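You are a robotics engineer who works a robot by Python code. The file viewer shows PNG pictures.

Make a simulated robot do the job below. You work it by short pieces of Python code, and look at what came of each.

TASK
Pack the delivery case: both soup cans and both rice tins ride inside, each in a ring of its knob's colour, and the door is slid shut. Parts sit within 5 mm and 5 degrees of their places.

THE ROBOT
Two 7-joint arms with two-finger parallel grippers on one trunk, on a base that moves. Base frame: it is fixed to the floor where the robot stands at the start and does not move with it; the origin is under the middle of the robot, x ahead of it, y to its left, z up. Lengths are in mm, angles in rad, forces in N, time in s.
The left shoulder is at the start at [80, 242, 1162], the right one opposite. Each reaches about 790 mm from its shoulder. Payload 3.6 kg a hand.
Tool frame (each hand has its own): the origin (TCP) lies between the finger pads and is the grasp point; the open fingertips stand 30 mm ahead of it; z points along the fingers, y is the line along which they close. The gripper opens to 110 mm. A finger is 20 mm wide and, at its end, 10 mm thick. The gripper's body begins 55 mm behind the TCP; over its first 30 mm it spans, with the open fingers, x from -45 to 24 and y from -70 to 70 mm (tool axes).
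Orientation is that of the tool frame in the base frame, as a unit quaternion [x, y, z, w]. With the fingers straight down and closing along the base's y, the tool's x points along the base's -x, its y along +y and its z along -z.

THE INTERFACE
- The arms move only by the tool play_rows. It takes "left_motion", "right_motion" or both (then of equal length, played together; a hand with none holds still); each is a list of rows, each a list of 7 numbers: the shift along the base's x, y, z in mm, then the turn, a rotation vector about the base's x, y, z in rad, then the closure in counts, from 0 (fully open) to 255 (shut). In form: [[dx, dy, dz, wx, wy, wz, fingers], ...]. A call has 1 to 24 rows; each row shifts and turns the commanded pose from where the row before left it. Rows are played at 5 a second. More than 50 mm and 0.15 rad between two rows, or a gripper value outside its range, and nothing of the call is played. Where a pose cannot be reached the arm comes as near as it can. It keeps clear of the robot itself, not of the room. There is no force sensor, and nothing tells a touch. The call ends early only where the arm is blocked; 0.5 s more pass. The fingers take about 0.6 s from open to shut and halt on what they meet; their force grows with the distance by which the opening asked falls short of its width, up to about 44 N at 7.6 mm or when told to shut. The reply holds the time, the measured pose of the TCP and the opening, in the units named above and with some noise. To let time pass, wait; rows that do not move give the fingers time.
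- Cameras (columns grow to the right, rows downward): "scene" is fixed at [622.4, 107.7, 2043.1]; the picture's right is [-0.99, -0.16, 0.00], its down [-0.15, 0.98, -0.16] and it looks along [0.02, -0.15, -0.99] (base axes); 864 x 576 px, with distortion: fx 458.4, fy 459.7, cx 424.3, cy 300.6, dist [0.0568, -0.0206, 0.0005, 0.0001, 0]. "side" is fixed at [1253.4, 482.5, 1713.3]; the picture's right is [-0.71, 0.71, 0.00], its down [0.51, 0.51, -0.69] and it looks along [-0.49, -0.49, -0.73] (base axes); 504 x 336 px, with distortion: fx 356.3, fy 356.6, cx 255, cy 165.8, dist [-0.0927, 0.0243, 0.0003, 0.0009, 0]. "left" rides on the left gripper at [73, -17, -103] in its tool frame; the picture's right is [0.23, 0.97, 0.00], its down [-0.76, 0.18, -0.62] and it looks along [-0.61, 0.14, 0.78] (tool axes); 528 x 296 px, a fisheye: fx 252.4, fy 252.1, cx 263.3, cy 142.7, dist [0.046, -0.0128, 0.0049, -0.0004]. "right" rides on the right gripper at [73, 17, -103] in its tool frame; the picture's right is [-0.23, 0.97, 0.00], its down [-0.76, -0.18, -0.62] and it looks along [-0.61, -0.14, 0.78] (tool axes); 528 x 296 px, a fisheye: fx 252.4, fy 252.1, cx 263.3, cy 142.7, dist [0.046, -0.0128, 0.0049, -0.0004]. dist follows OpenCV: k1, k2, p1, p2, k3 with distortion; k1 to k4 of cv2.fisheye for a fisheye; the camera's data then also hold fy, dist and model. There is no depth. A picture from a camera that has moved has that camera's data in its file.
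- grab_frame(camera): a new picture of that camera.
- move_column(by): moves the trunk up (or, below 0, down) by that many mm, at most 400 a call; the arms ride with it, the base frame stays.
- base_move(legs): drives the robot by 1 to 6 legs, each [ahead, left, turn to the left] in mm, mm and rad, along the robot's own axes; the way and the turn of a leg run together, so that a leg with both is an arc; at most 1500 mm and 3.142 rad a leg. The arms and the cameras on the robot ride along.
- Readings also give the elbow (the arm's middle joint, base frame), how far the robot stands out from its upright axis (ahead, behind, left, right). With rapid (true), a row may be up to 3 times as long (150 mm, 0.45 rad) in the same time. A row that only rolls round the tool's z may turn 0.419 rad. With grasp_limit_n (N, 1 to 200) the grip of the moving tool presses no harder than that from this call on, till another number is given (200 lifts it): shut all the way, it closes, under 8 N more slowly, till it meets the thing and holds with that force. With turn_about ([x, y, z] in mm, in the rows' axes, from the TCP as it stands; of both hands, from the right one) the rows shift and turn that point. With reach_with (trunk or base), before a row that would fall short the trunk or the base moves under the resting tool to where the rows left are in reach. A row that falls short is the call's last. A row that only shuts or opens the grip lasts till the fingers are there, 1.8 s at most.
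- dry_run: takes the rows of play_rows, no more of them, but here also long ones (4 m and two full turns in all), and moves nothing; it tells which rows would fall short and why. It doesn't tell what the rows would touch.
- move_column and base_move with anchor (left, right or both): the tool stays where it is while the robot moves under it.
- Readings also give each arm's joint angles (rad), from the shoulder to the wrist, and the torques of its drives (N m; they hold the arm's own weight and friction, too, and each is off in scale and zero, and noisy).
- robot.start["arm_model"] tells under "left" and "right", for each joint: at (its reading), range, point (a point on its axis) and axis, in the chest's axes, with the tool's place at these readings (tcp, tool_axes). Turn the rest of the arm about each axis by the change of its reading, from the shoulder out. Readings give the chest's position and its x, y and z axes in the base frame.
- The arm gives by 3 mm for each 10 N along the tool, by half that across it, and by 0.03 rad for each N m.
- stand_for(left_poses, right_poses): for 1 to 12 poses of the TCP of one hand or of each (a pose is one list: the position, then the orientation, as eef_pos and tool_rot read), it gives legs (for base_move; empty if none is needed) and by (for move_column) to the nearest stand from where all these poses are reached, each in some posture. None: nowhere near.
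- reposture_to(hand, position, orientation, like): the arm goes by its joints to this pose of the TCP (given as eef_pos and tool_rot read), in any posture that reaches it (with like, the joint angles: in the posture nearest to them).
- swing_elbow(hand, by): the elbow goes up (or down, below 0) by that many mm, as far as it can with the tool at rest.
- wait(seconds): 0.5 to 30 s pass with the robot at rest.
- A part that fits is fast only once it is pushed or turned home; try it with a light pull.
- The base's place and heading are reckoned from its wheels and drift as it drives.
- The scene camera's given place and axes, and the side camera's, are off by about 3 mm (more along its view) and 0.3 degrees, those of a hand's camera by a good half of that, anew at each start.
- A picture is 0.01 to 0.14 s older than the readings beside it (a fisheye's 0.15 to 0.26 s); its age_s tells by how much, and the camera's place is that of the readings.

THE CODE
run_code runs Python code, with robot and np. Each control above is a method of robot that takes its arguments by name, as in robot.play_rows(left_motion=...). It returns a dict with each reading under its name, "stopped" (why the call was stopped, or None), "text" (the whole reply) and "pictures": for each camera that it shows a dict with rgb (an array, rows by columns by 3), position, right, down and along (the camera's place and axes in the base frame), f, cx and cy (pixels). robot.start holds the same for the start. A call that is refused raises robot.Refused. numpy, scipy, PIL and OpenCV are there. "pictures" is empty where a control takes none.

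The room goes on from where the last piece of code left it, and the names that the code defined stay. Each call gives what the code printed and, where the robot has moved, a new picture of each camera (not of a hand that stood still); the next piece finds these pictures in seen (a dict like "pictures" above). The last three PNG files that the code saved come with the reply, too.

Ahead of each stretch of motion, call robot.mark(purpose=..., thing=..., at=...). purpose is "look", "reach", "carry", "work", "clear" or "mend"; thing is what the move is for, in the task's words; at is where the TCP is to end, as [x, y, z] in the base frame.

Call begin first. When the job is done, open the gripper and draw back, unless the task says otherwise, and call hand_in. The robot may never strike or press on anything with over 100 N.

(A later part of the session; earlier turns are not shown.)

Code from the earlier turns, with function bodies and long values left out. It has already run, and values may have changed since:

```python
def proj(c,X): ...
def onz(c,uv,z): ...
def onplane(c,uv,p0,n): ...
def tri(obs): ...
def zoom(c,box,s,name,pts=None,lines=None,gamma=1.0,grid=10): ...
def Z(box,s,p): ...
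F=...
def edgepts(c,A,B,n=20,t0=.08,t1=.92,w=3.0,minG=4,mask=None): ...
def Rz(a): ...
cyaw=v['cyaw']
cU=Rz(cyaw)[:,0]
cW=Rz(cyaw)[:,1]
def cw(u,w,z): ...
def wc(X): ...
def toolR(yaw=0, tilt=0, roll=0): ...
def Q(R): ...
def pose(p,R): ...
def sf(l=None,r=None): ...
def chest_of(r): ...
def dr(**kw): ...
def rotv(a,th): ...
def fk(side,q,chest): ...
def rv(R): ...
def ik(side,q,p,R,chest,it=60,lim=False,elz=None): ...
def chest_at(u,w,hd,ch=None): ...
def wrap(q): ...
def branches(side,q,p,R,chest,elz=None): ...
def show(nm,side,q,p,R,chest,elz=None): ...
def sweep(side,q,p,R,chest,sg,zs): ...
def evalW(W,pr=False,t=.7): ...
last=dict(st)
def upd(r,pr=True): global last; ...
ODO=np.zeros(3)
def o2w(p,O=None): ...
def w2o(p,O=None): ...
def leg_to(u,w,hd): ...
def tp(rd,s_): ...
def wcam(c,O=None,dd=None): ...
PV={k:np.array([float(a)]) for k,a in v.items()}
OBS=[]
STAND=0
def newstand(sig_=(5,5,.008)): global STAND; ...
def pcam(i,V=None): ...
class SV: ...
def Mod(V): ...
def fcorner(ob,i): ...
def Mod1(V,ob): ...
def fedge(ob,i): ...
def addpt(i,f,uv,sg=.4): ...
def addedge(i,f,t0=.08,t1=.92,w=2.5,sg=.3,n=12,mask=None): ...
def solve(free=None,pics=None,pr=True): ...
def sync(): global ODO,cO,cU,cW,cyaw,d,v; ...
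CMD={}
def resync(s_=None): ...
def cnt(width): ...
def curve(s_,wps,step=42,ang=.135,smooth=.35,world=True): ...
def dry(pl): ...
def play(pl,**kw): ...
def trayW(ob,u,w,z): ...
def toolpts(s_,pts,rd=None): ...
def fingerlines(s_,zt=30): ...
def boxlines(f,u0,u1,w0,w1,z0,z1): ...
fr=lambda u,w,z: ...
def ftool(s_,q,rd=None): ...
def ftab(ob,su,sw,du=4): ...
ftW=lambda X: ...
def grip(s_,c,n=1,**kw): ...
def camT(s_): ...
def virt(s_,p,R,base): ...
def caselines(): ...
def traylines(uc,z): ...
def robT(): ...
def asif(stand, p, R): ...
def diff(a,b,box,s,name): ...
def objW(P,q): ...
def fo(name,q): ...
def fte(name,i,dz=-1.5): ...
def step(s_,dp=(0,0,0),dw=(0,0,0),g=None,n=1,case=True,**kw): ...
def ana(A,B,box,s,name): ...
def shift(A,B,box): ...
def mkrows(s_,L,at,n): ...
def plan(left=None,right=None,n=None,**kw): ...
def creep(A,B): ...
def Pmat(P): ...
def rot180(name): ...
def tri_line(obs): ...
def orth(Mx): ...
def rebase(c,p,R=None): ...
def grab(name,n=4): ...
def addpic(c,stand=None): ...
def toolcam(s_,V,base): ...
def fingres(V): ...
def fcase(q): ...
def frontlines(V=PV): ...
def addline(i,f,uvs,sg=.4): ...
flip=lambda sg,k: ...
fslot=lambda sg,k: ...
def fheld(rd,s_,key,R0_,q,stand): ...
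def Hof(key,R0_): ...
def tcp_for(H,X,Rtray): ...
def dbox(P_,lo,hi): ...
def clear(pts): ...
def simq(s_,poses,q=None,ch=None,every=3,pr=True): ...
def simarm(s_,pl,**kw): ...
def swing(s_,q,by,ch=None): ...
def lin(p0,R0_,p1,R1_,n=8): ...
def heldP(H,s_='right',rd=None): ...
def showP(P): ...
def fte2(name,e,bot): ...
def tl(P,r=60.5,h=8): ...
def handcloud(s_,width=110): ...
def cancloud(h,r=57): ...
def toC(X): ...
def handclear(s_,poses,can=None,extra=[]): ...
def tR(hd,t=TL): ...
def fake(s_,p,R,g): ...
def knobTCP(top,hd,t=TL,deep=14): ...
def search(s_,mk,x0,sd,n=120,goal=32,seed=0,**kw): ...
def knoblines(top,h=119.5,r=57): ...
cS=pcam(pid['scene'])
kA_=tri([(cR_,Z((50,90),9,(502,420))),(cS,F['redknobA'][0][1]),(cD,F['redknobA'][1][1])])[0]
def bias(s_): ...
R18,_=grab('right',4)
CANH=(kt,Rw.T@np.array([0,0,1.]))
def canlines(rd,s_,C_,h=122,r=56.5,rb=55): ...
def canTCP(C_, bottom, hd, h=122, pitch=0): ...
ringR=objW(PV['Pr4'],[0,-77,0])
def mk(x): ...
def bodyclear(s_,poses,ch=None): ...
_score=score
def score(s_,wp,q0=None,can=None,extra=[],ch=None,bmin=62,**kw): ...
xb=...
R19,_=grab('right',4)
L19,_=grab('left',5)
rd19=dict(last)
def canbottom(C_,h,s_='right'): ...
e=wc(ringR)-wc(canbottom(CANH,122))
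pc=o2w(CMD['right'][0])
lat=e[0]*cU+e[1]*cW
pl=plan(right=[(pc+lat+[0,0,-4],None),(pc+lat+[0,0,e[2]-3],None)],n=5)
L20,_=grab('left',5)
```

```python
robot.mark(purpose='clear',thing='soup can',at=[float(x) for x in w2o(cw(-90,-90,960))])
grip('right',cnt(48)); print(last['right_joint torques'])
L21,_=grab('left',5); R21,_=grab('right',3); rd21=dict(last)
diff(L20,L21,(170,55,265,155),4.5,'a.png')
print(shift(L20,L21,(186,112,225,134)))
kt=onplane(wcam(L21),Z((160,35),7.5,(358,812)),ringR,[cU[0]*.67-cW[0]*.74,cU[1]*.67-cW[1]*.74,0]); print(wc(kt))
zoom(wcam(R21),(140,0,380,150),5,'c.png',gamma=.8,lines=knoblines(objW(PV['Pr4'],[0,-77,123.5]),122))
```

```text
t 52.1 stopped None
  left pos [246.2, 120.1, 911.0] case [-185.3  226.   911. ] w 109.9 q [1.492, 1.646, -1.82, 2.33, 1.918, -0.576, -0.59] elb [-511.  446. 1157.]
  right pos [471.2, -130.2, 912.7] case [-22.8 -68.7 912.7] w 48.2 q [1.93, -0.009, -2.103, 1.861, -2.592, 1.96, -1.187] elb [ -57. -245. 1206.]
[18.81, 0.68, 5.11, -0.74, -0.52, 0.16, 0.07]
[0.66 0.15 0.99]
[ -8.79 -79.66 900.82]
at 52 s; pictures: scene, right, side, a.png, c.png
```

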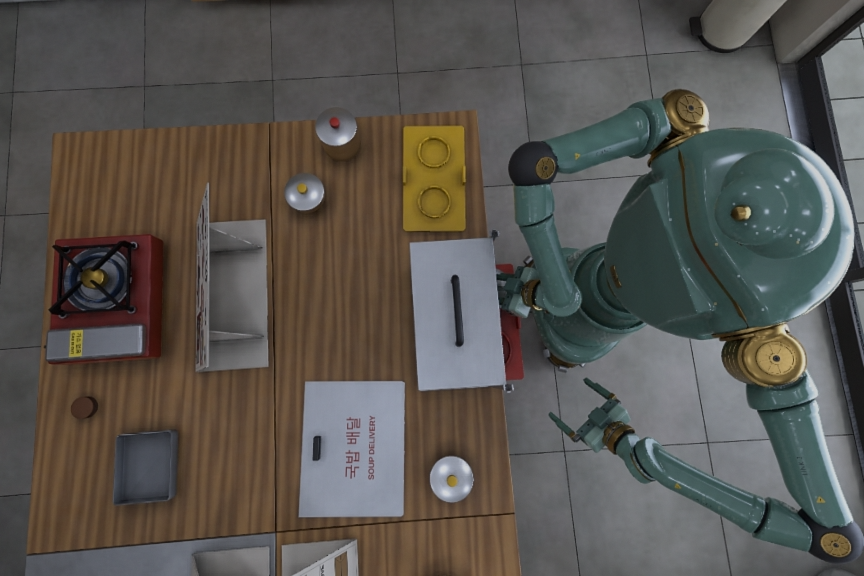

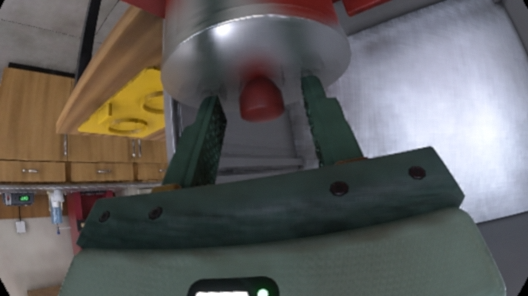

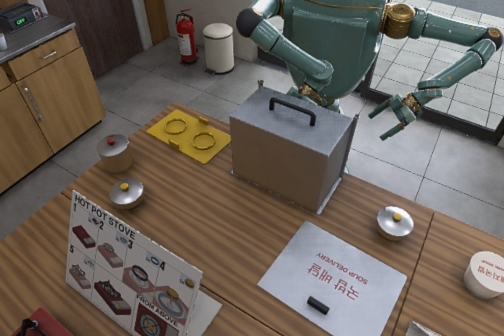

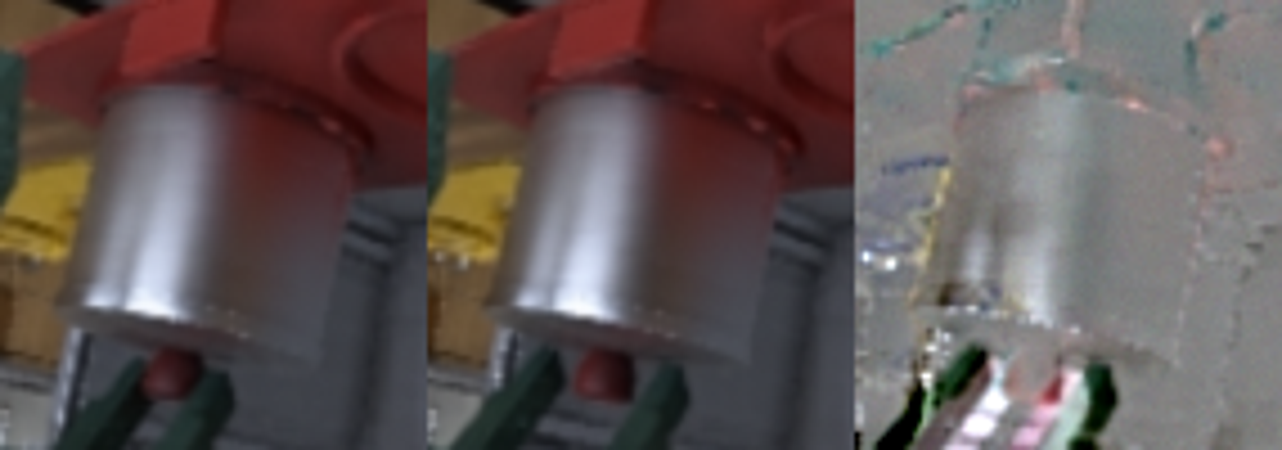

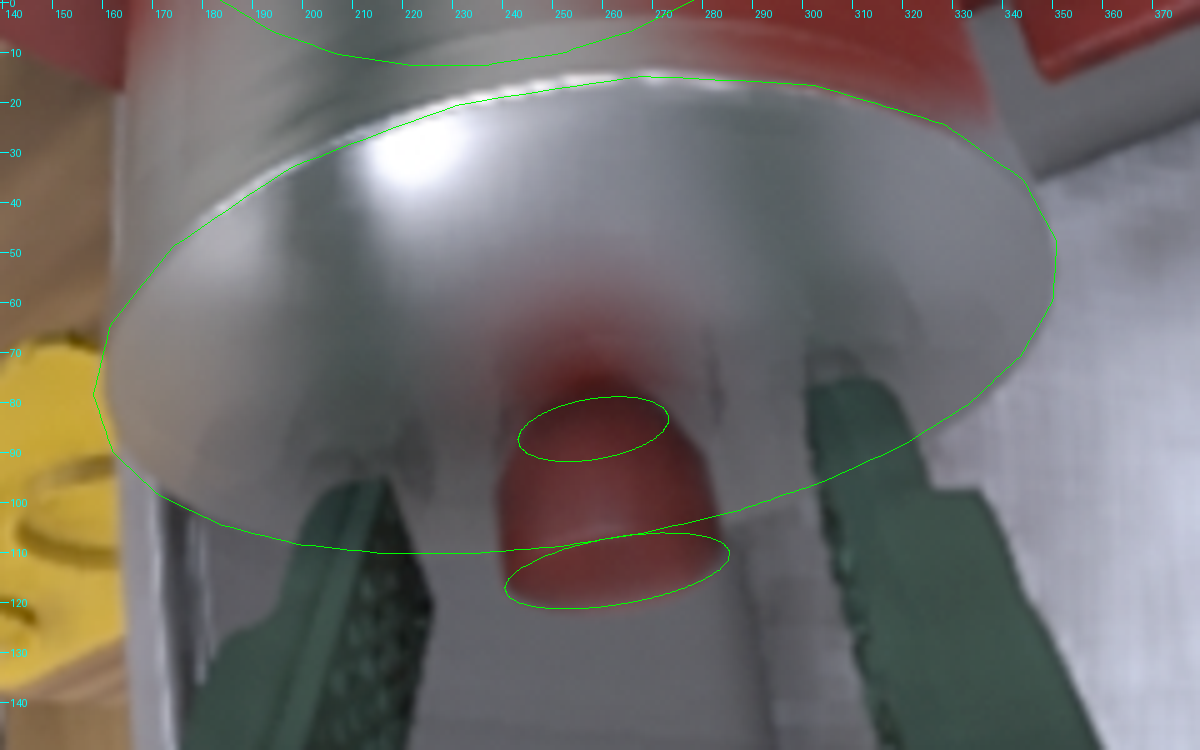

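```python
def fwd(): 
    b,h=robT(); return np.array([np.cos(h),np.sin(h),0])
def shifted(ch,dd): 
    h=last['robot x, y, heading'][2]; return ch[0]+dd*np.array([np.cos(h),np.sin(h),0]),ch[1]
pG,RG=knobTCP(kA_,cyaw-.33); preA=pG-35*RG[:,2]+[0,0,15]-75*fwd(); print(wc(pG),wc(preA))
p0=wc(o2w(CMD['right'][0])); R0w=Rz(ODO[2])@CMD['right'][1]
canR=[([-64,-134,770],[54,-20,882]),([-22,-90,770],[8,-63,902])]
def mk(x): return [(o2w(CMD['right'][0])-30*R0w[:,2]+[0,0,12],None,cnt(48)),(cw(*x[0:3]),tR(x[3],x[4]),cnt(48)),(cw(*x[5:8]),tR(x[8],x[9]),cnt(50)),(preA,RG,cnt(55))]
xa=search('right',mk,[-105,-190,945,-.9,.55,-20,-340,940,-.75,.6],[15,25,15,.15,.12,30,25,15,.2,.12],n=200,goal=26,smooth=.5)
pl=plan(right=mk(xa),smooth=.5); print(dry(pl)); q1=simarm('right',pl,every=4); print(handclear('right',pl['right'][1]),handclear('right',pl['right'][1],extra=canR))
ch=shifted(chest_of(last),75); simq('right',lin(preA+75*fwd(),RG,pG,RG,3),q=q1,ch=ch)
```

```text
[ 360.76 -549.33  897.29] [ 265.99 -557.26  939.06]
[-132.24, -186.07, 914.28, -0.95, 0.53, -48.55, -316.25, 913.6, -1.2, 0.13] {'L': np.float64(17.9), 'mm': np.float64(0.15), 'cl': np.float64(71.0), 'hc': np.float64(26.0), 'em': np.float64(0.0), 'q': array([ 1.77,  1.04, -1.93,  1.08, -2.14,  0.86, -2.53]), 'body': np.float64(81.0)}
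21 rows: every row is in reach
3 [ 1.94  0.09 -2.01  2.09 -2.51  2.12 -0.99] 0 tcp [ -81. -116.  932.] elb [ -53. -277. 1216.] clear [155. 150. 108. 129.]
7 [ 1.83  0.72 -1.95  2.37 -2.49  1.99 -0.85] 0 tcp [ -91. -249.  914.] elb [ -73. -468. 1176.] clear [267. 270.  84.  72.]
11 [ 1.9   1.15 -1.97  2.1  -2.4   1.72 -1.45] 0 tcp [  18. -367.  919.] elb [-154. -574. 1176.] clear [337. 387. 122. 110.]
15 [ 1.91  1.17 -2.    1.7  -2.44  1.39 -1.99] 0 tcp [ 148. -467.  929.] elb [-158. -578. 1176.] clear [339. 392. 213. 201.]
19 [ 1.79  1.06 -1.94  1.14 -2.19  0.9  -2.47] 0 tcp [ 258. -551.  938.] elb [-131. -554. 1162.] clear [324. 357. 311. 299.]
20 [ 1.77  1.04 -1.93  1.08 -2.14  0.86 -2.53] 0 tcp [ 266. -557.  939.] elb [-127. -550. 1159.] clear [321. 351. 316. 306.]
worst clearance 63.0 joint margin 0.15
[[ 34.  32.  40.  56.  54.  66.  42.  31.  30.  45.  46.  61.  85. 111. 141. 173. 206. 238. 261. 275. 282.]] [[  5.  18.  13.  21.  16.  44.  42.  31.  30.  45.  46.  61.  85. 111. 141. 173. 206. 238. 261. 275. 282.]]
2 [ 1.63  0.91 -1.88  0.82 -1.98  0.73 -2.64] 0 tcp [ 361. -549.  897.] elb [ -31. -503. 1131.] clear [245. 282. 291. 298.]
at 52 s; pictures: scene, side
```

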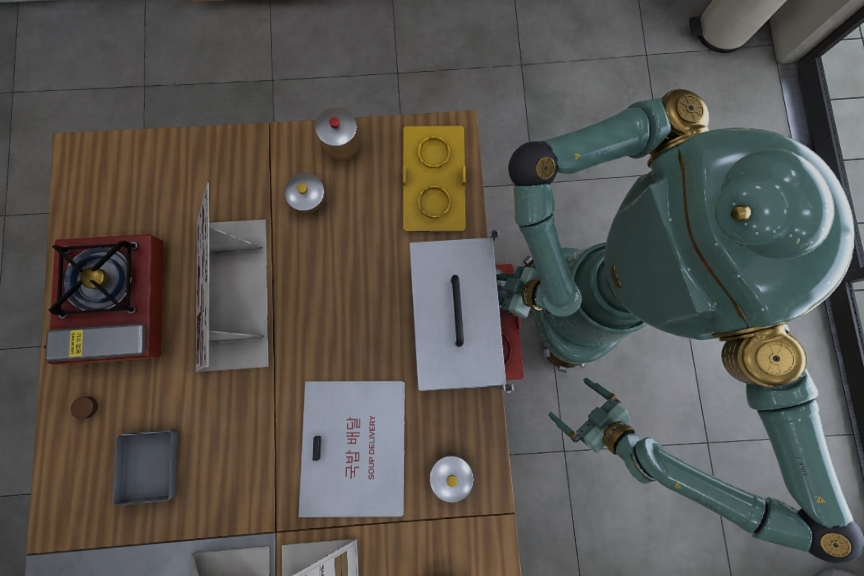

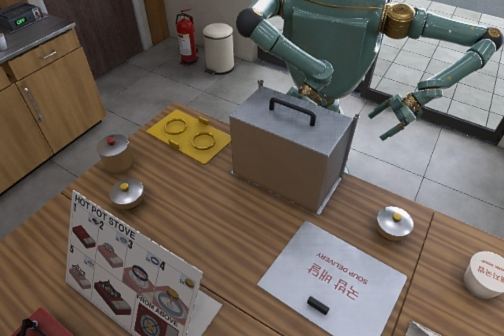

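```python
robot.mark(purpose='reach',thing='soup can',at=[float(x) for x in w2o(pG)])
r=play(pl)
L22,_=grab('left',4); S22,_=grab('scene',3); rd22=dict(last); i22=STAND
if not r['stopped']:
    r=upd(robot.base_move(legs=[[75.,0.,0.]])); print(last['robot x, y, heading']); newstand((2,2,.004)); sync(); resync()
    R23,_=grab('right',4); L23,_=grab('left',4); S23,_=grab('scene',3); D23,_=grab('side',3); rd23=dict(last)
    zoom(wcam(R23),(130,0,400,180),4.5,'a.png',lines=knoblines(kA_,122)+fingerlines('right'),gamma=.8)
    zoom(wcam(L22),(160,15,350,165),6,'b.png',gamma=.7,lines=tl(PV['Pr4'],61,8)[1:3])
```

```text
t 57.6 stopped None
  left pos [246.4, 119.9, 911.2] case [-185.2  225.8  911.2] w 109.9 q [1.492, 1.646, -1.82, 2.33, 1.918, -0.574, -0.59] elb [-511.  446. 1157.]
  right pos [861.7, -540.0, 939.3] case [ 264.8 -556.3  939.3] w 54.4 q [1.749, 1.052, -1.887, 1.1, -2.18, 0.873, -2.52] elb [-130. -551. 1158.]
  err right [-1.4  0.7  0.2] [ 1. -4. -0.] mrad
["right joints allow a turn about the tool's z of: [5.934, -0.524]"]
t 59.2 stopped None
  left pos [314.3, 150.8, 911.5] case [-112.1  240.5  911.5] w 109.9 q [1.492, 1.644, -1.82, 2.33, 1.918, -0.576, -0.592] elb [-438.  462. 1153.]
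  right pos [930.0, -508.8, 939.0] case [ 338.4 -541.3  939. ] w 54.4 q [1.749, 1.051, -1.887, 1.1, -2.178, 0.873, -2.522] elb [ -57. -535. 1156.]
[102.1, -246.9, 0.433]
at 59 s; pictures: scene, right, left, side, a.png, b.png
```

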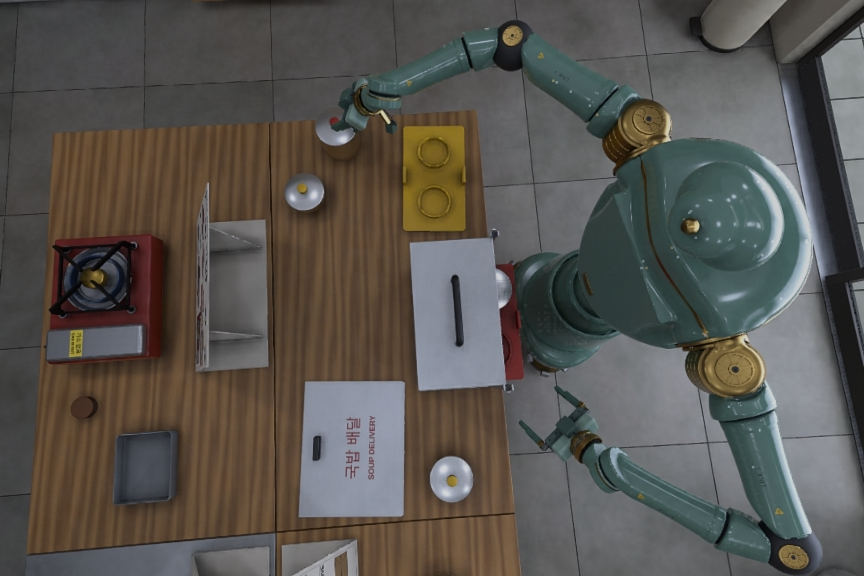

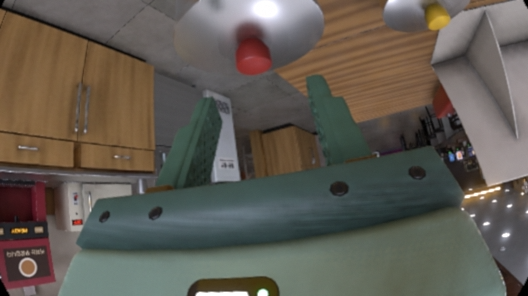

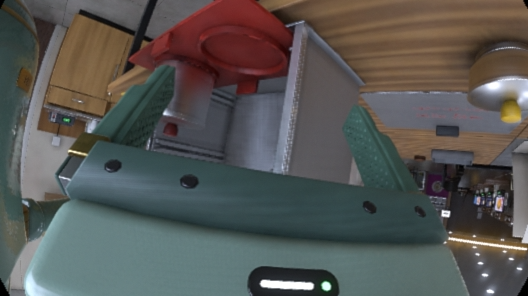

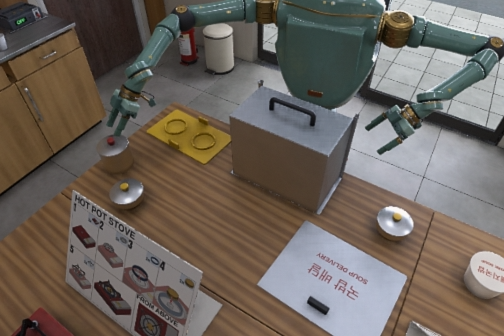

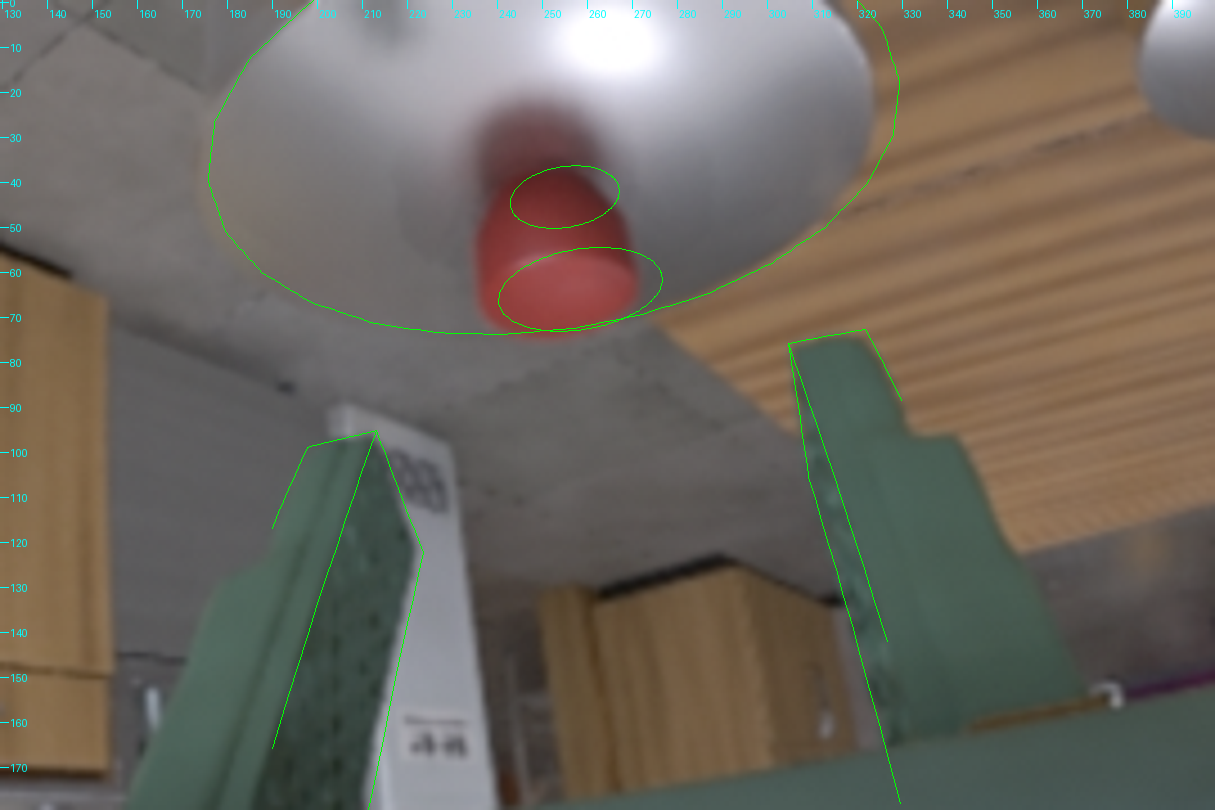

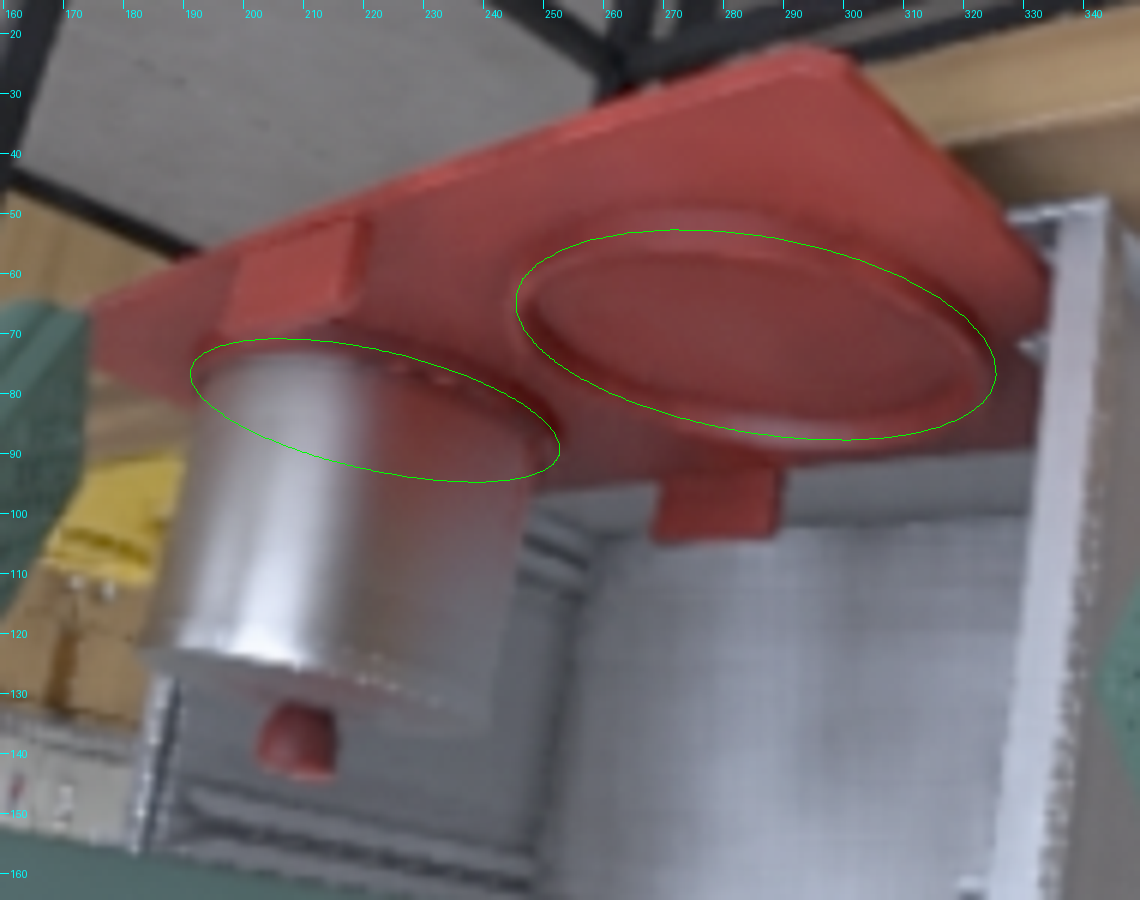

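```python
c=wcam(R23); uv=Z((130,0),4.5,(558,296))
k1=onz(c,uv,881.8); k2,r_=tri([(c,uv),(cS,F['redknobA'][0][1])]); f_=Rz(cyaw-.33)[:,0]; k3=onplane(c,uv,kA_,f_); print(wc(k1),wc(k2),r_,wc(k3))
kA2=(k1+k3)/2; kA2[2]=881.8
pG,RG=knobTCP(kA2,cyaw-.33)
pl=plan(right=[(pG+[0,0,10]-4*f_,RG,cnt(42)),(pG,RG,cnt(40))],n=4); r=play(pl); print(wc(pG))
grip('right',255,n=2); R24,_=grab('right',3); rd24=dict(last)
if 23<last['right_grip_width']<27:
    robot.mark(purpose='carry',thing='soup can',at=[float(x) for x in w2o(cw(-17,77,915))])
    pc=o2w(CMD['right'][0]); pl=plan(right=[(pc+[0,0,54]-8*f_,None)],n=6); r=play(pl); print(last['right_joint torques'])
R25,_=grab('right',4); rd25=dict(last)
print('knob',shift(R24,R25,(240,72,280,112)))
zoom(wcam(R25),(140,0,380,150),5,'b.png',gamma=.8,lines=canlines(rd25,'right',CANH))
```

```text
[ 372.4  -557.17  881.8 ] [ 373.51 -556.32  880.48] [array([ 1.6, -1.5]), array([-0. , -0.6])] [ 372.51 -557.23  881.73]
t 60.7 stopped None
  left pos [314.5, 151.0, 911.2] case [-111.8  240.7  911.2] w 109.9 q [1.492, 1.646, -1.82, 2.33, 1.918, -0.574, -0.59] elb [-438.  462. 1153.]
  right pos [953.3, -516.4, 895.4] case [ 359.3 -554.   895.4] w 40.5 q [1.604, 0.927, -1.834, 0.827, -2.011, 0.738, -2.642] elb [ -36. -505. 1128.]
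  err right [ 0.1 -1.3 -1.8] [ 4.  1. -1.] mrad
["right joints allow a turn about the tool's z of: [5.934, -0.349]"]
[ 359.51 -552.77  897.19]
t 61.5 stopped None
  left pos [314.5, 151.2, 911.1] case [-111.8  240.9  911.1] w 109.9 q [1.492, 1.646, -1.82, 2.33, 1.918, -0.574, -0.59] elb [-438.  462. 1153.]
  right pos [951.8, -516.1, 895.7] case [ 357.9 -553.4  895.7] w 25.2 q [1.604, 0.925, -1.834, 0.822, -2.005, 0.74, -2.649] elb [ -32. -508. 1129.]
t 63.7 stopped None
  left pos [315.8, 151.5, 910.7] case [-110.4  240.9  910.7] w 109.9 q [1.492, 1.646, -1.82, 2.33, 1.918, -0.576, -0.59] elb [-438.  462. 1153.]
  right pos [944.9, -515.8, 950.9] case [ 351.3 -551.5  950.9] w 25.1 q [1.754, 1.011, -1.862, 0.988, -2.091, 0.887, -2.648] elb [ -49. -526. 1158.]
  err right [-0.3 -1.5 -0.3] [ 5.  7. -3.] mrad
["right joints allow a turn about the tool's z of: [6.109, -0.349]"]
[28.97, -0.27, 7.53, -1.76, -1.13, -1.24, 0.02]
knob [-0.26 -0.18  0.99]
at 64 s; pictures: scene, right, side, b.png
```

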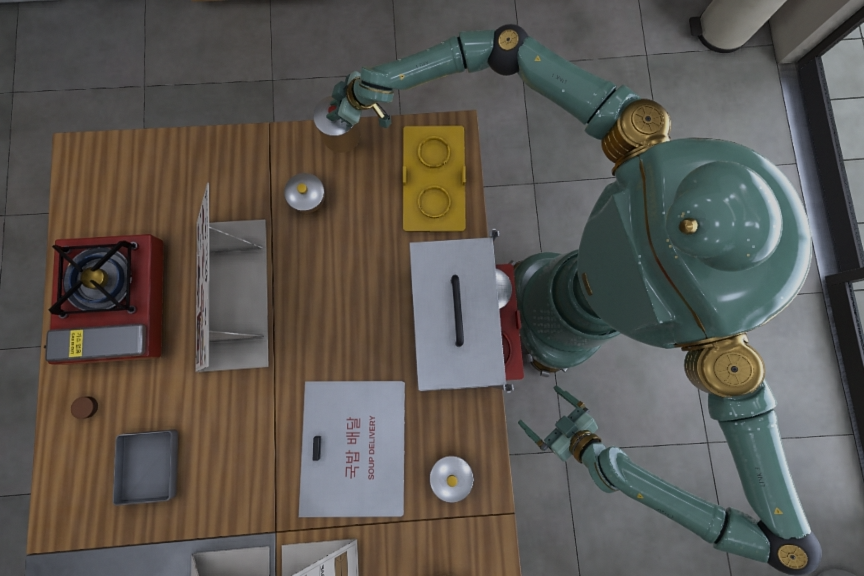

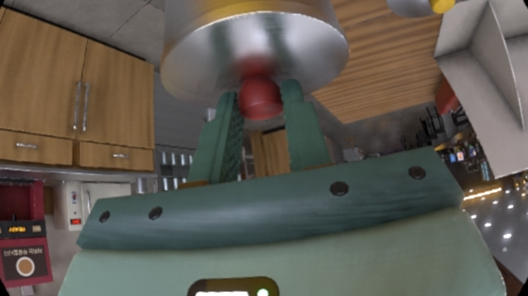

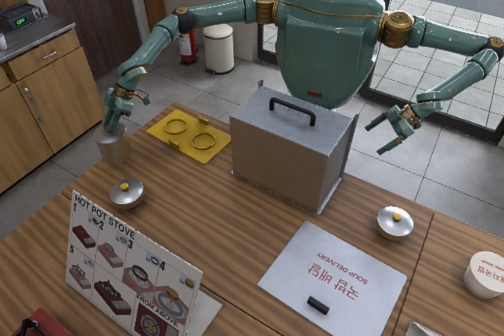

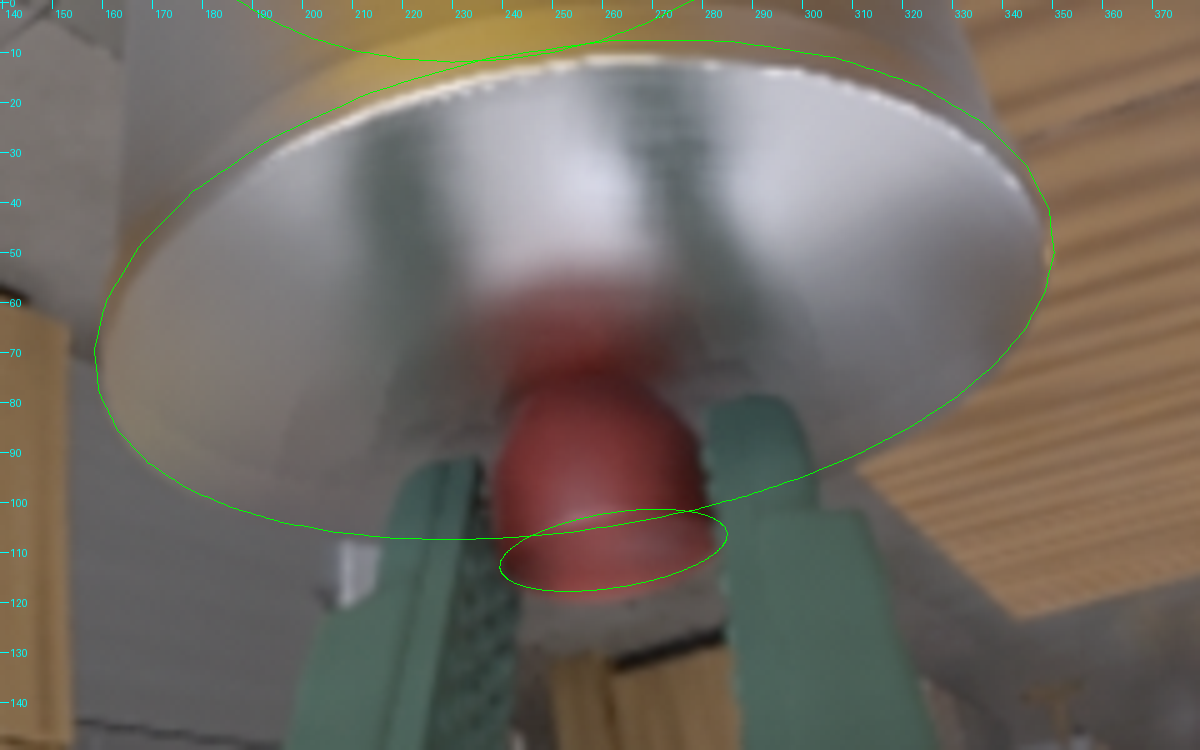

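```python
p,R=tp(rd24,'right'); Rw=Rz(ODO[2])@R; kt=Rw.T@(kA2-o2w(p)); print('knob in tool',kt); kt[1]=0
CANH2=(kt,Rw.T@np.array([0,0,1.]))
r=upd(robot.base_move(legs=[[-125.,0.,0.]])); print(last['robot x, y, heading']); newstand((2,2,.004)); sync(); resync()
R26,_=grab('right',4); L26,_=grab('left',5); S26,_=grab('scene',3); D26,_=grab('side',3); rd26=dict(last)
zoom(wcam(R26),(140,0,380,150),5,'b.png',gamma=.8,lines=canlines(rd26,'right',CANH2))
zoom(wcam(L26),(190,30,390,185),6.5,'a.png',gamma=.7,lines=tl(PV['Pr4'],61,8)+frontlines())
zoom(wcam(D26),(130,105,200,185),11,'c.png',gamma=.7,lines=canlines(rd26,'right',CANH2))
```

```text
knob in tool [-2.57  1.09 20.27]
t 65.3 stopped None
  left pos [202.2, 97.7, 910.9] case [-233.3  214.2  910.9] w 109.9 q [1.492, 1.646, -1.82, 2.33, 1.916, -0.574, -0.59] elb [-561.  435. 1153.]
  right pos [834.0, -566.5, 950.9] case [ 231.8 -575.8  950.9] w 25.1 q [1.752, 1.009, -1.862, 0.983, -2.089, 0.887, -2.649] elb [-168. -552. 1159.]
[-8.6, -298.3, 0.431]
at 65 s; pictures: scene, right, left, side, b.png, a.png, c.png
```

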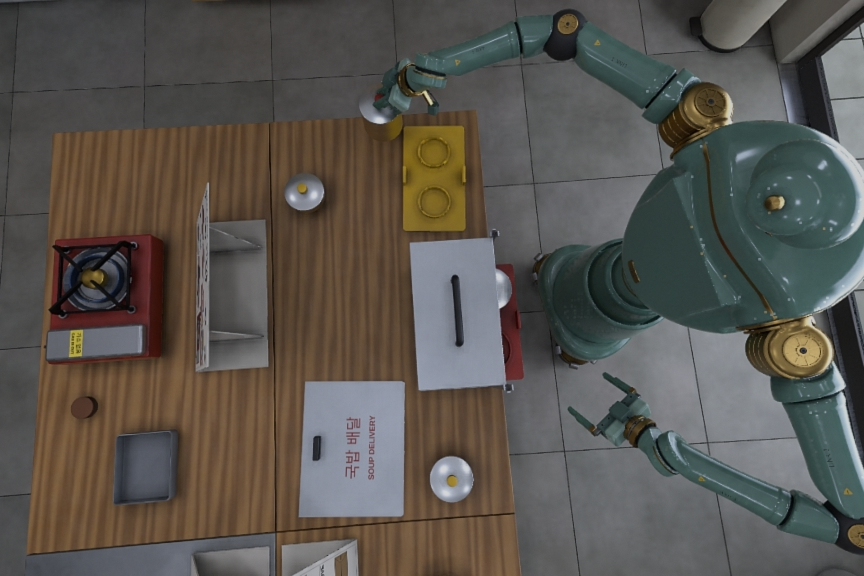

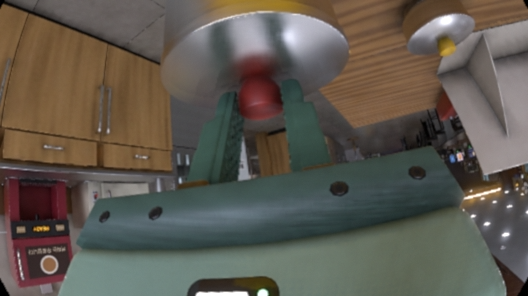

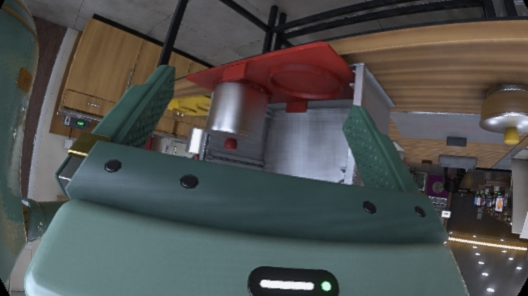

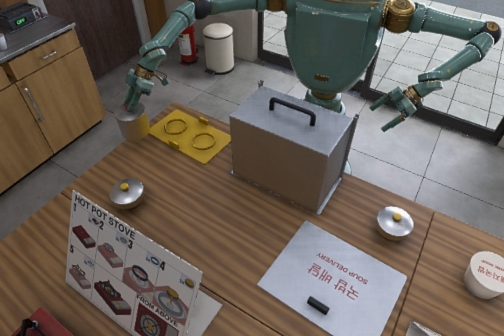

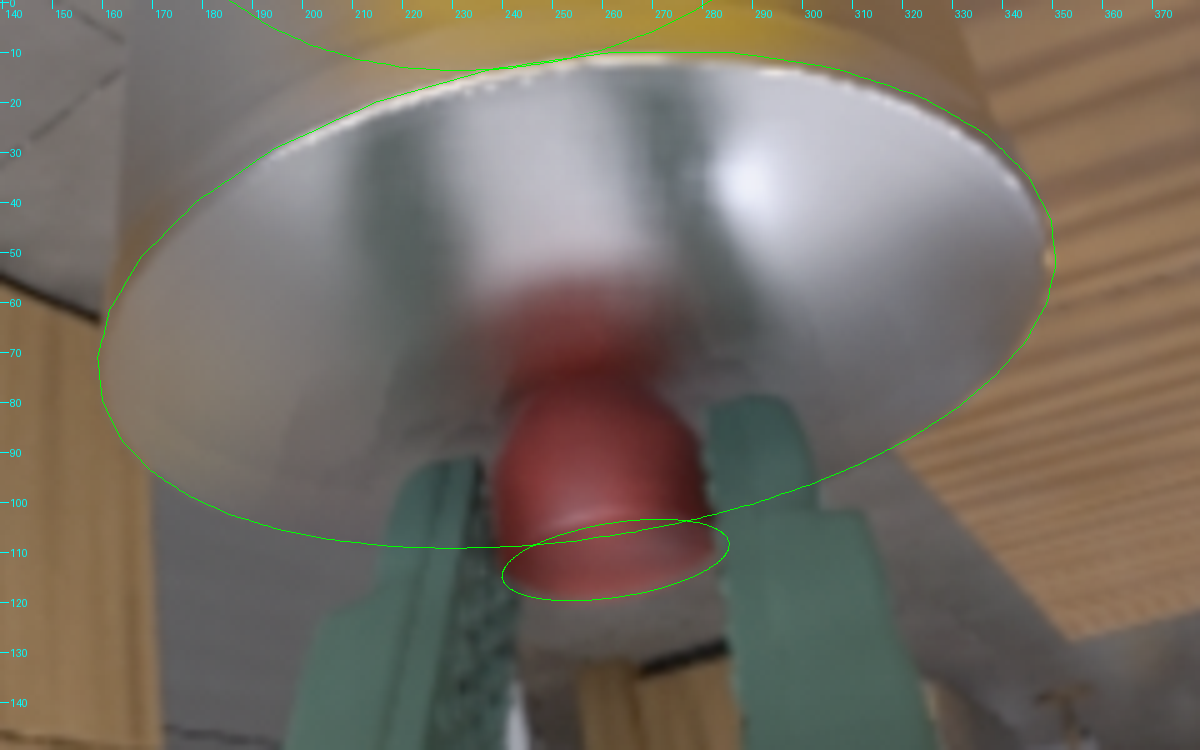

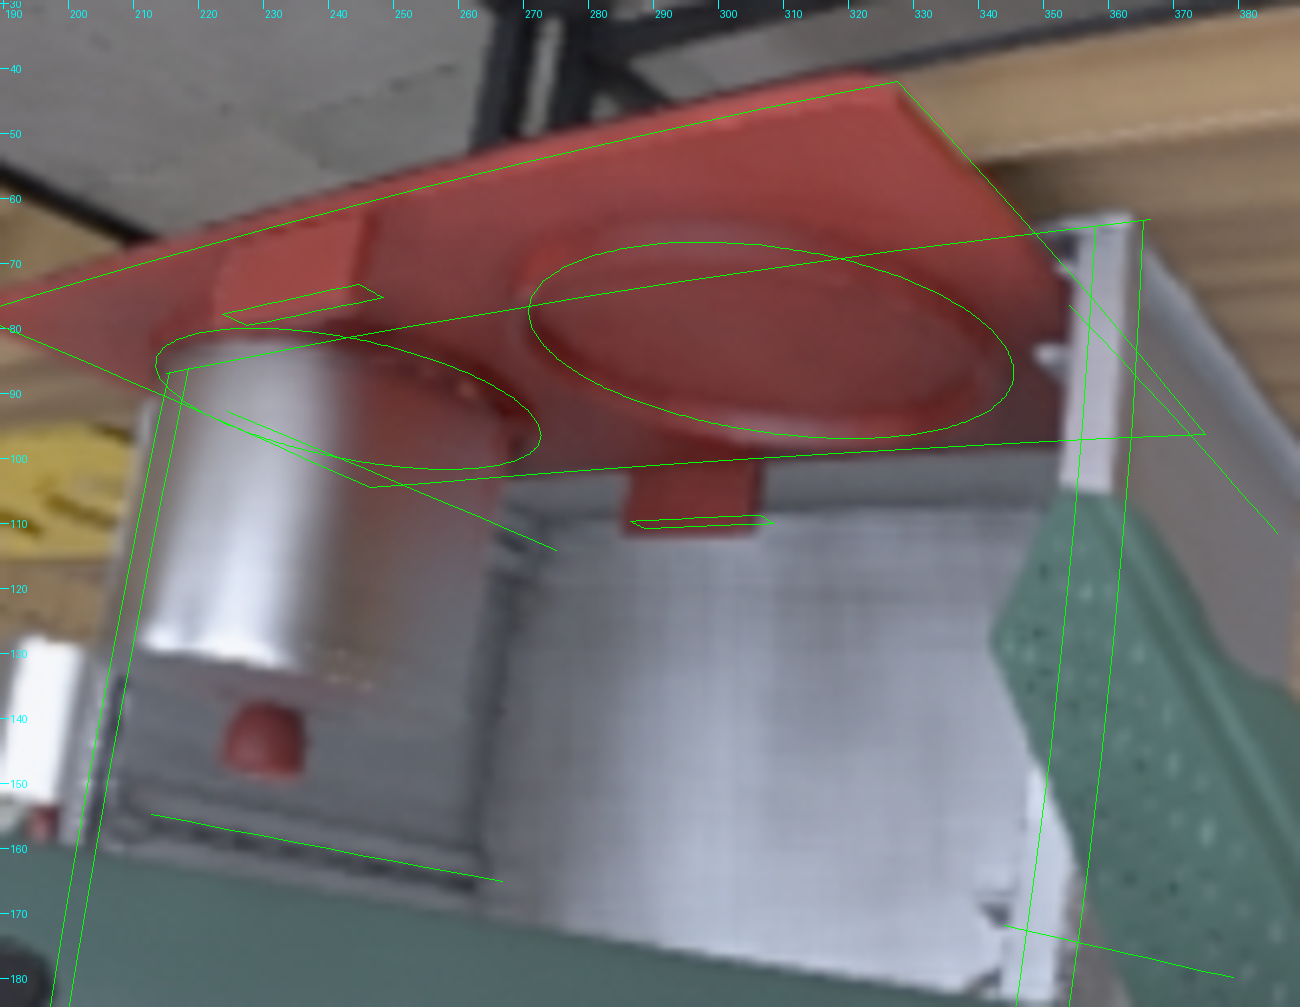

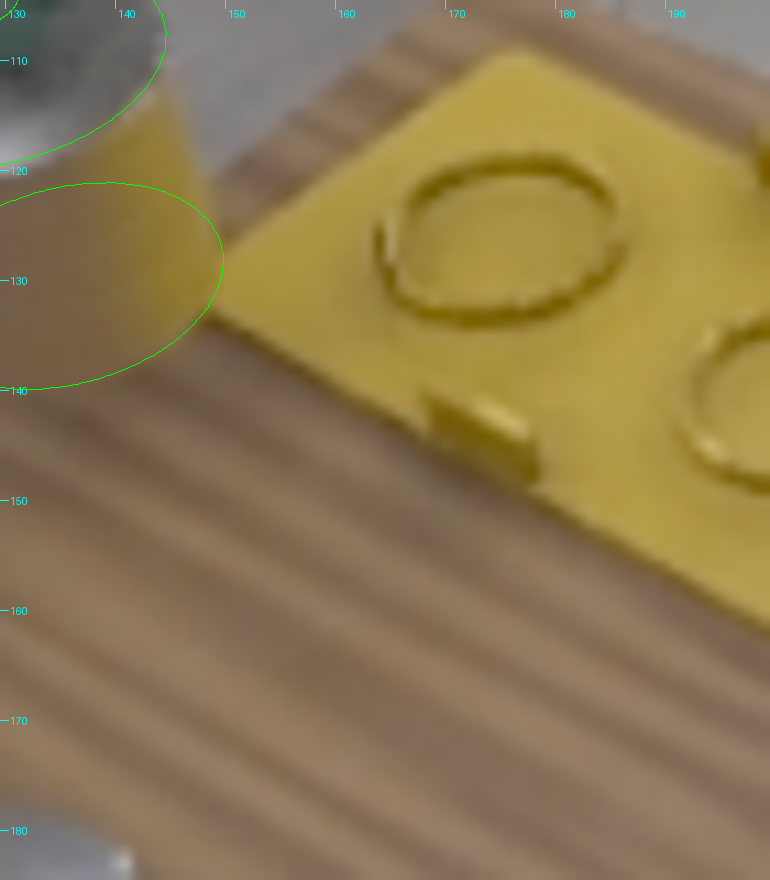

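```python
def circres(c,ctr,ax,r,uvs):
    e1=np.cross(ax,[0,1,0]); e1/=np.linalg.norm(e1); e2=np.cross(ax,e1); a=np.linspace(0,2*np.pi,181)
    Pj=proj(c,ctr+r*(np.outer(np.cos(a),e1)+np.outer(np.sin(a),e2))); out=[]; m=Pj.mean(0)
    for uv in uvs:
        j=np.argmin(np.linalg.norm(Pj[:-1]-uv,axis=1)); t=Pj[(j+1)%180]-Pj[(j-1)%180]; n=np.array([t[1],-t[0]])/np.linalg.norm(t); n*=np.sign(n@(Pj[j]-m)); out.append((uv-Pj[j])@n)
    return np.array(out)
def circpts(c,ctr,ax,r,angs,w=2.5):
    e1=np.cross(ax,[0,1,0]); e1/=np.linalg.norm(e1); e2=np.cross(ax,e1); out=[]
    for a in angs:
        X=ctr+r*(np.cos(a)*e1+np.sin(a)*e2); T=-np.sin(a)*e1+np.cos(a)*e2
        q=edgepts(c,X,X+T*10,n=1,t0=0,t1=0,w=w)
        if q: out.append(q[0][1])
    return np.array(out)
iL=addpic(L26); iR=addpic(R26); iS=addpic(S26); iD=addpic(D26); b=(190,30)
addline(iL,flip(1,'lipo'),[Z(b,6.5,p) for p in[(1131,230),(1112,480),(1058,980)]]); addline(iL,flip(1,'lipi'),[Z(b,6.5,p) for p in[(1080,260),(1060,480),(1005,980)]])
addline(iL,flip(-1,None),[Z(b,6.5,p) for p in[(142,420),(112,600),(72,820)]])
addline(iL,fslot(-1,'zup'),[Z(b,6.5,p) for p in[(180,832),(300,857),(450,885)]])
addline(iL,fte2('Pr4',0,1),[Z(b,6.5,p) for p in[(60,272),(400,172),(800,80)]],.6)
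addline(iL,fte2('Pr4',1,1),[Z(b,6.5,p) for p in[(930,115),(1010,203)]],.6)
addline(iL,fte2('Pr4',2,0),[Z(b,6.5,p) for p in[(560,478),(850,457),(1040,450)]],.6)
zoom(wcam(R26),(400,0,490,70),10,'a.png',gamma=.8,pts=[PV['yknobA']+[0,0,3]])
zoom(wcam(S26),(350,80,410,145),12,'b.png',gamma=.7,lines=canlines(rd26,'right',CANH2)[:2])
zoom(wcam(D26),(100,85,160,145),12,'c.png',gamma=.7,lines=canlines(rd26,'right',CANH2)[:2])
_=solve(free=['odo%d'%STAND,'pn%d'%iL],pics=[iL])
```

```text
cost 15.6 n 47
odo4 [ 3.549   1.18   -0.0011] +- [1.3 0.8 0. ] |
at 65 s; pictures: a.png, b.png, c.png
```

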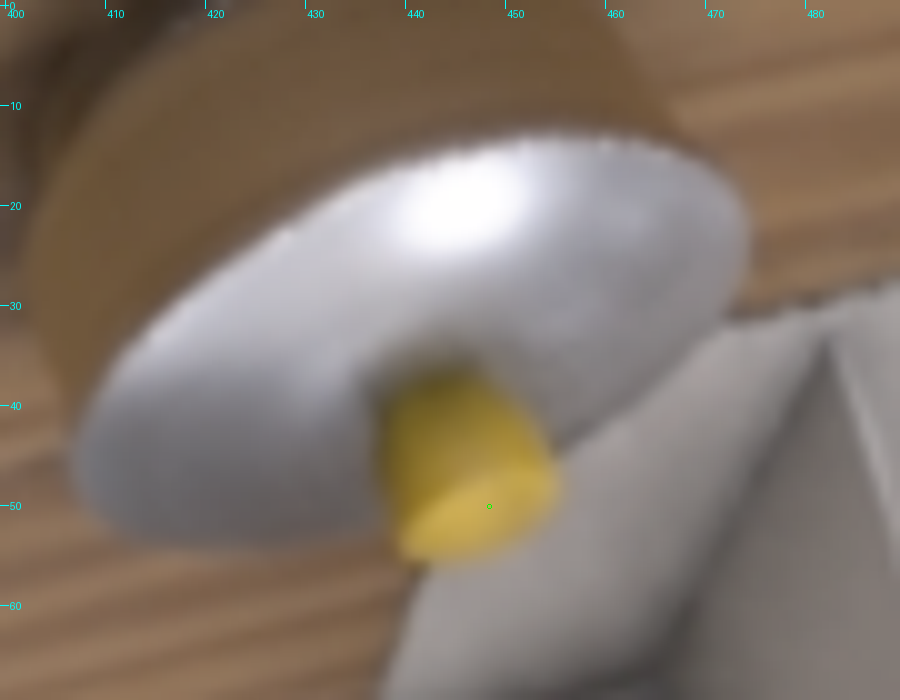

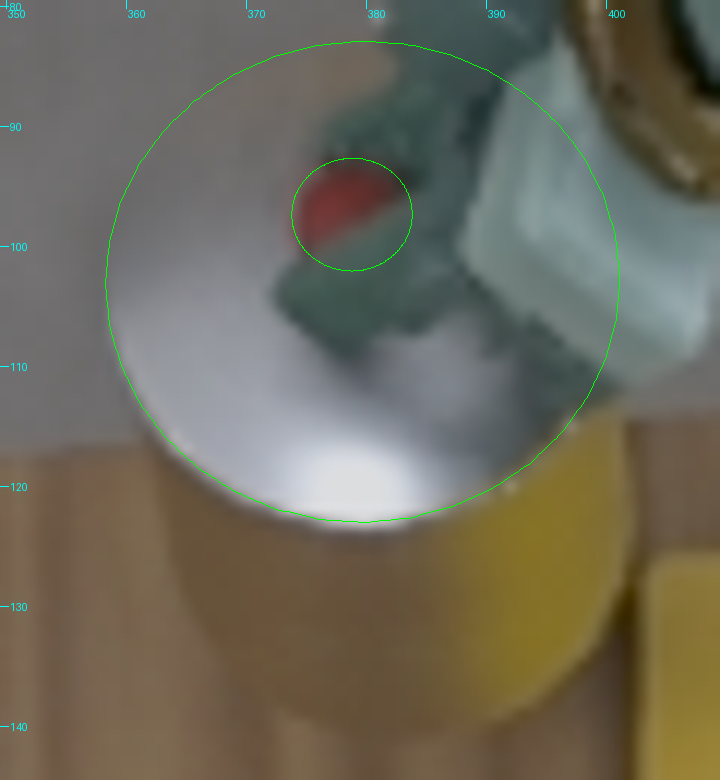

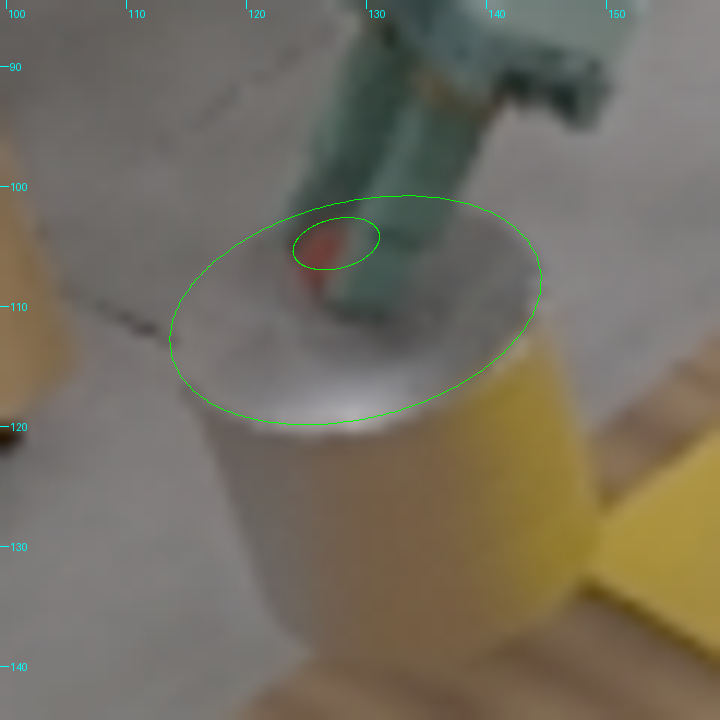

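```python
def fcanrim(rd,s_,C_,stand,uvs,r=57.2,dz=24.5):
    p,R=tp(rd,s_); X=p+R@(C_[0]-dz*C_[1]); ax=R@C_[1]
    return lambda V,c:circres(c,o2w(X,V['odo%d'%stand]),ax,r,uvs)
OBS.append(('c',iS,fcanrim(rd26,'right',CANH2,STAND,[np.array(Z((350,80),12,p)) for p in[(106,320),(178,452),(360,531),(515,490),(575,428)]]),None,.5))
OBS.append(('c',iD,fcanrim(rd26,'right',CANH2,STAND,[np.array(Z((100,85),12,p)) for p in[(260,428),(340,433),(450,398),(528,345)]]),None,.6))
PV['yA']=cw(477.2,-393.2,838.8)
addpt(iR,lambda V:V['yA'],Z((400,0),10,(480,515)),1.)
_=solve(free=['odo%d'%STAND,'pn%d'%iL,'pn%d'%iR],pics=[iL,iR,iS,iD])
ringL=objW(PV['Pr4'],[0,77,1.2])
def mk(x):
    return [canTCP(CANH2,cw(*x[0:3]),x[3]),canTCP(CANH2,cw(*x[4:7]),x[7]),canTCP(CANH2,cw(*x[8:11]),x[11]),canTCP(CANH2,ringL+[0,0,19],x[12],pitch=-.02)]
canR=[([-5-a_,-77-b_,770],[-5+a_,-77+b_,882]) for a_,b_ in[(57,15),(52,30),(42,42),(30,52),(15,57)]]+[([-22,-90,770],[8,-63,902])]
tabb=[([-96,-26,760],[-86,26,812])]
def sc2(x): pass
ex=canR
xb=search('right',mk,[-40,-330,820,-.7,-150,-130,818,-.5,-125,50,818,-.1,0],[25,20,2,.15,12,25,2,.15,15,20,2,.15,.12],n=260,goal=22,can=(CANH2[0],122),smooth=.5,extra=ex)
pl=plan(right=mk(xb),step=38,ang=.12,smooth=.5); print(dry(pl)); q1=simarm('right',pl,every=4); print(handclear('right',pl['right'][1],can=(CANH2[0],122),extra=ex)); print(bodyclear('right',pl['right'][1]))
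```

```text
cost 23.5 n 64
odo4 [ 0.0415 -0.0487 -0.0098] +- [1.1 1.  0. ] | 
[-12.72, -344.79, 820.41, -1.04, -153.13, -179.08, 818.43, -0.77, -130.4, 38.0, 816.75, -0.23, 0.03] {'L': np.float64(21.6), 'mm': np.float64(0.05), 'cl': np.float64(58.0), 'hc': np.float64(22.0), 'em': np.float64(0.0), 'q': array([ 1.73, -0.17, -1.85,  1.4 , -2.78,  1.77, -1.82]), 'body': np.float64(71.0)}
27 rows (thinned): every row is in reach
3 [ 1.89  1.11 -1.99  1.54 -2.56  1.27 -2.08] 0 tcp [ 159. -504.  952.] elb [-191. -574. 1175.] clear [371. 400. 230. 218.]
7 [ 1.98  0.99 -2.08  1.98 -2.81  1.91 -1.66] 0 tcp [  51. -401.  955.] elb [-168. -547. 1194.] clear [357. 374. 103.  91.]
11 [ 1.96  0.68 -2.04  2.2  -2.79  2.32 -1.31] 0 tcp [ -53. -295.  956.] elb [-117. -464. 1206.] clear [294. 291.  86.  74.]
15 [ 1.88  0.24 -1.92  2.26 -2.75  2.5  -1.13] 0 tcp [-144. -180.  955.] elb [ -92. -330. 1197.] clear [181. 176. 146. 185.]
19 [ 1.87 -0.12 -1.87  1.94 -2.74  2.36 -1.34] 0 tcp [-152.  -39.  953.] elb [-118. -219. 1195.] clear [143. 138. 148. 222.]
23 [ 1.8  -0.21 -1.87  1.56 -2.78  1.99 -1.67] 0 tcp [-81.  60. 942.] elb [-128. -194. 1172.] clear [128. 123. 134. 162.]
26 [ 1.73 -0.17 -1.85  1.4  -2.78  1.77 -1.82] 0 tcp [-22.  77. 932.] elb [-123. -204. 1153.] clear [112. 107. 111. 105.]
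worst clearance 53.0 joint margin 0.05
[[291. 272. 247. 211. 175. 141. 108.  78.  55.  48.  23.  25.  31.  45.  73. 102. 102.  93.  85.  85.  90.  91.  90.  80.  54.  38.  31.]
 [342. 325. 302. 277. 253. 228. 203. 178. 149. 121.  95.  72.  55.  49.  55.  57.  43.  33.  24.  21.  28.  34.  35.  32.  34.  28.  25.]]
[514. 490. 456. 419. 384. 351. 319. 286. 257. 233. 210. 180. 154. 130. 106.  89.  77.  71.  72.  75.  81.  96. 118. 148. 177. 194. 202.]
at 65 s; pictures: scene, side
```

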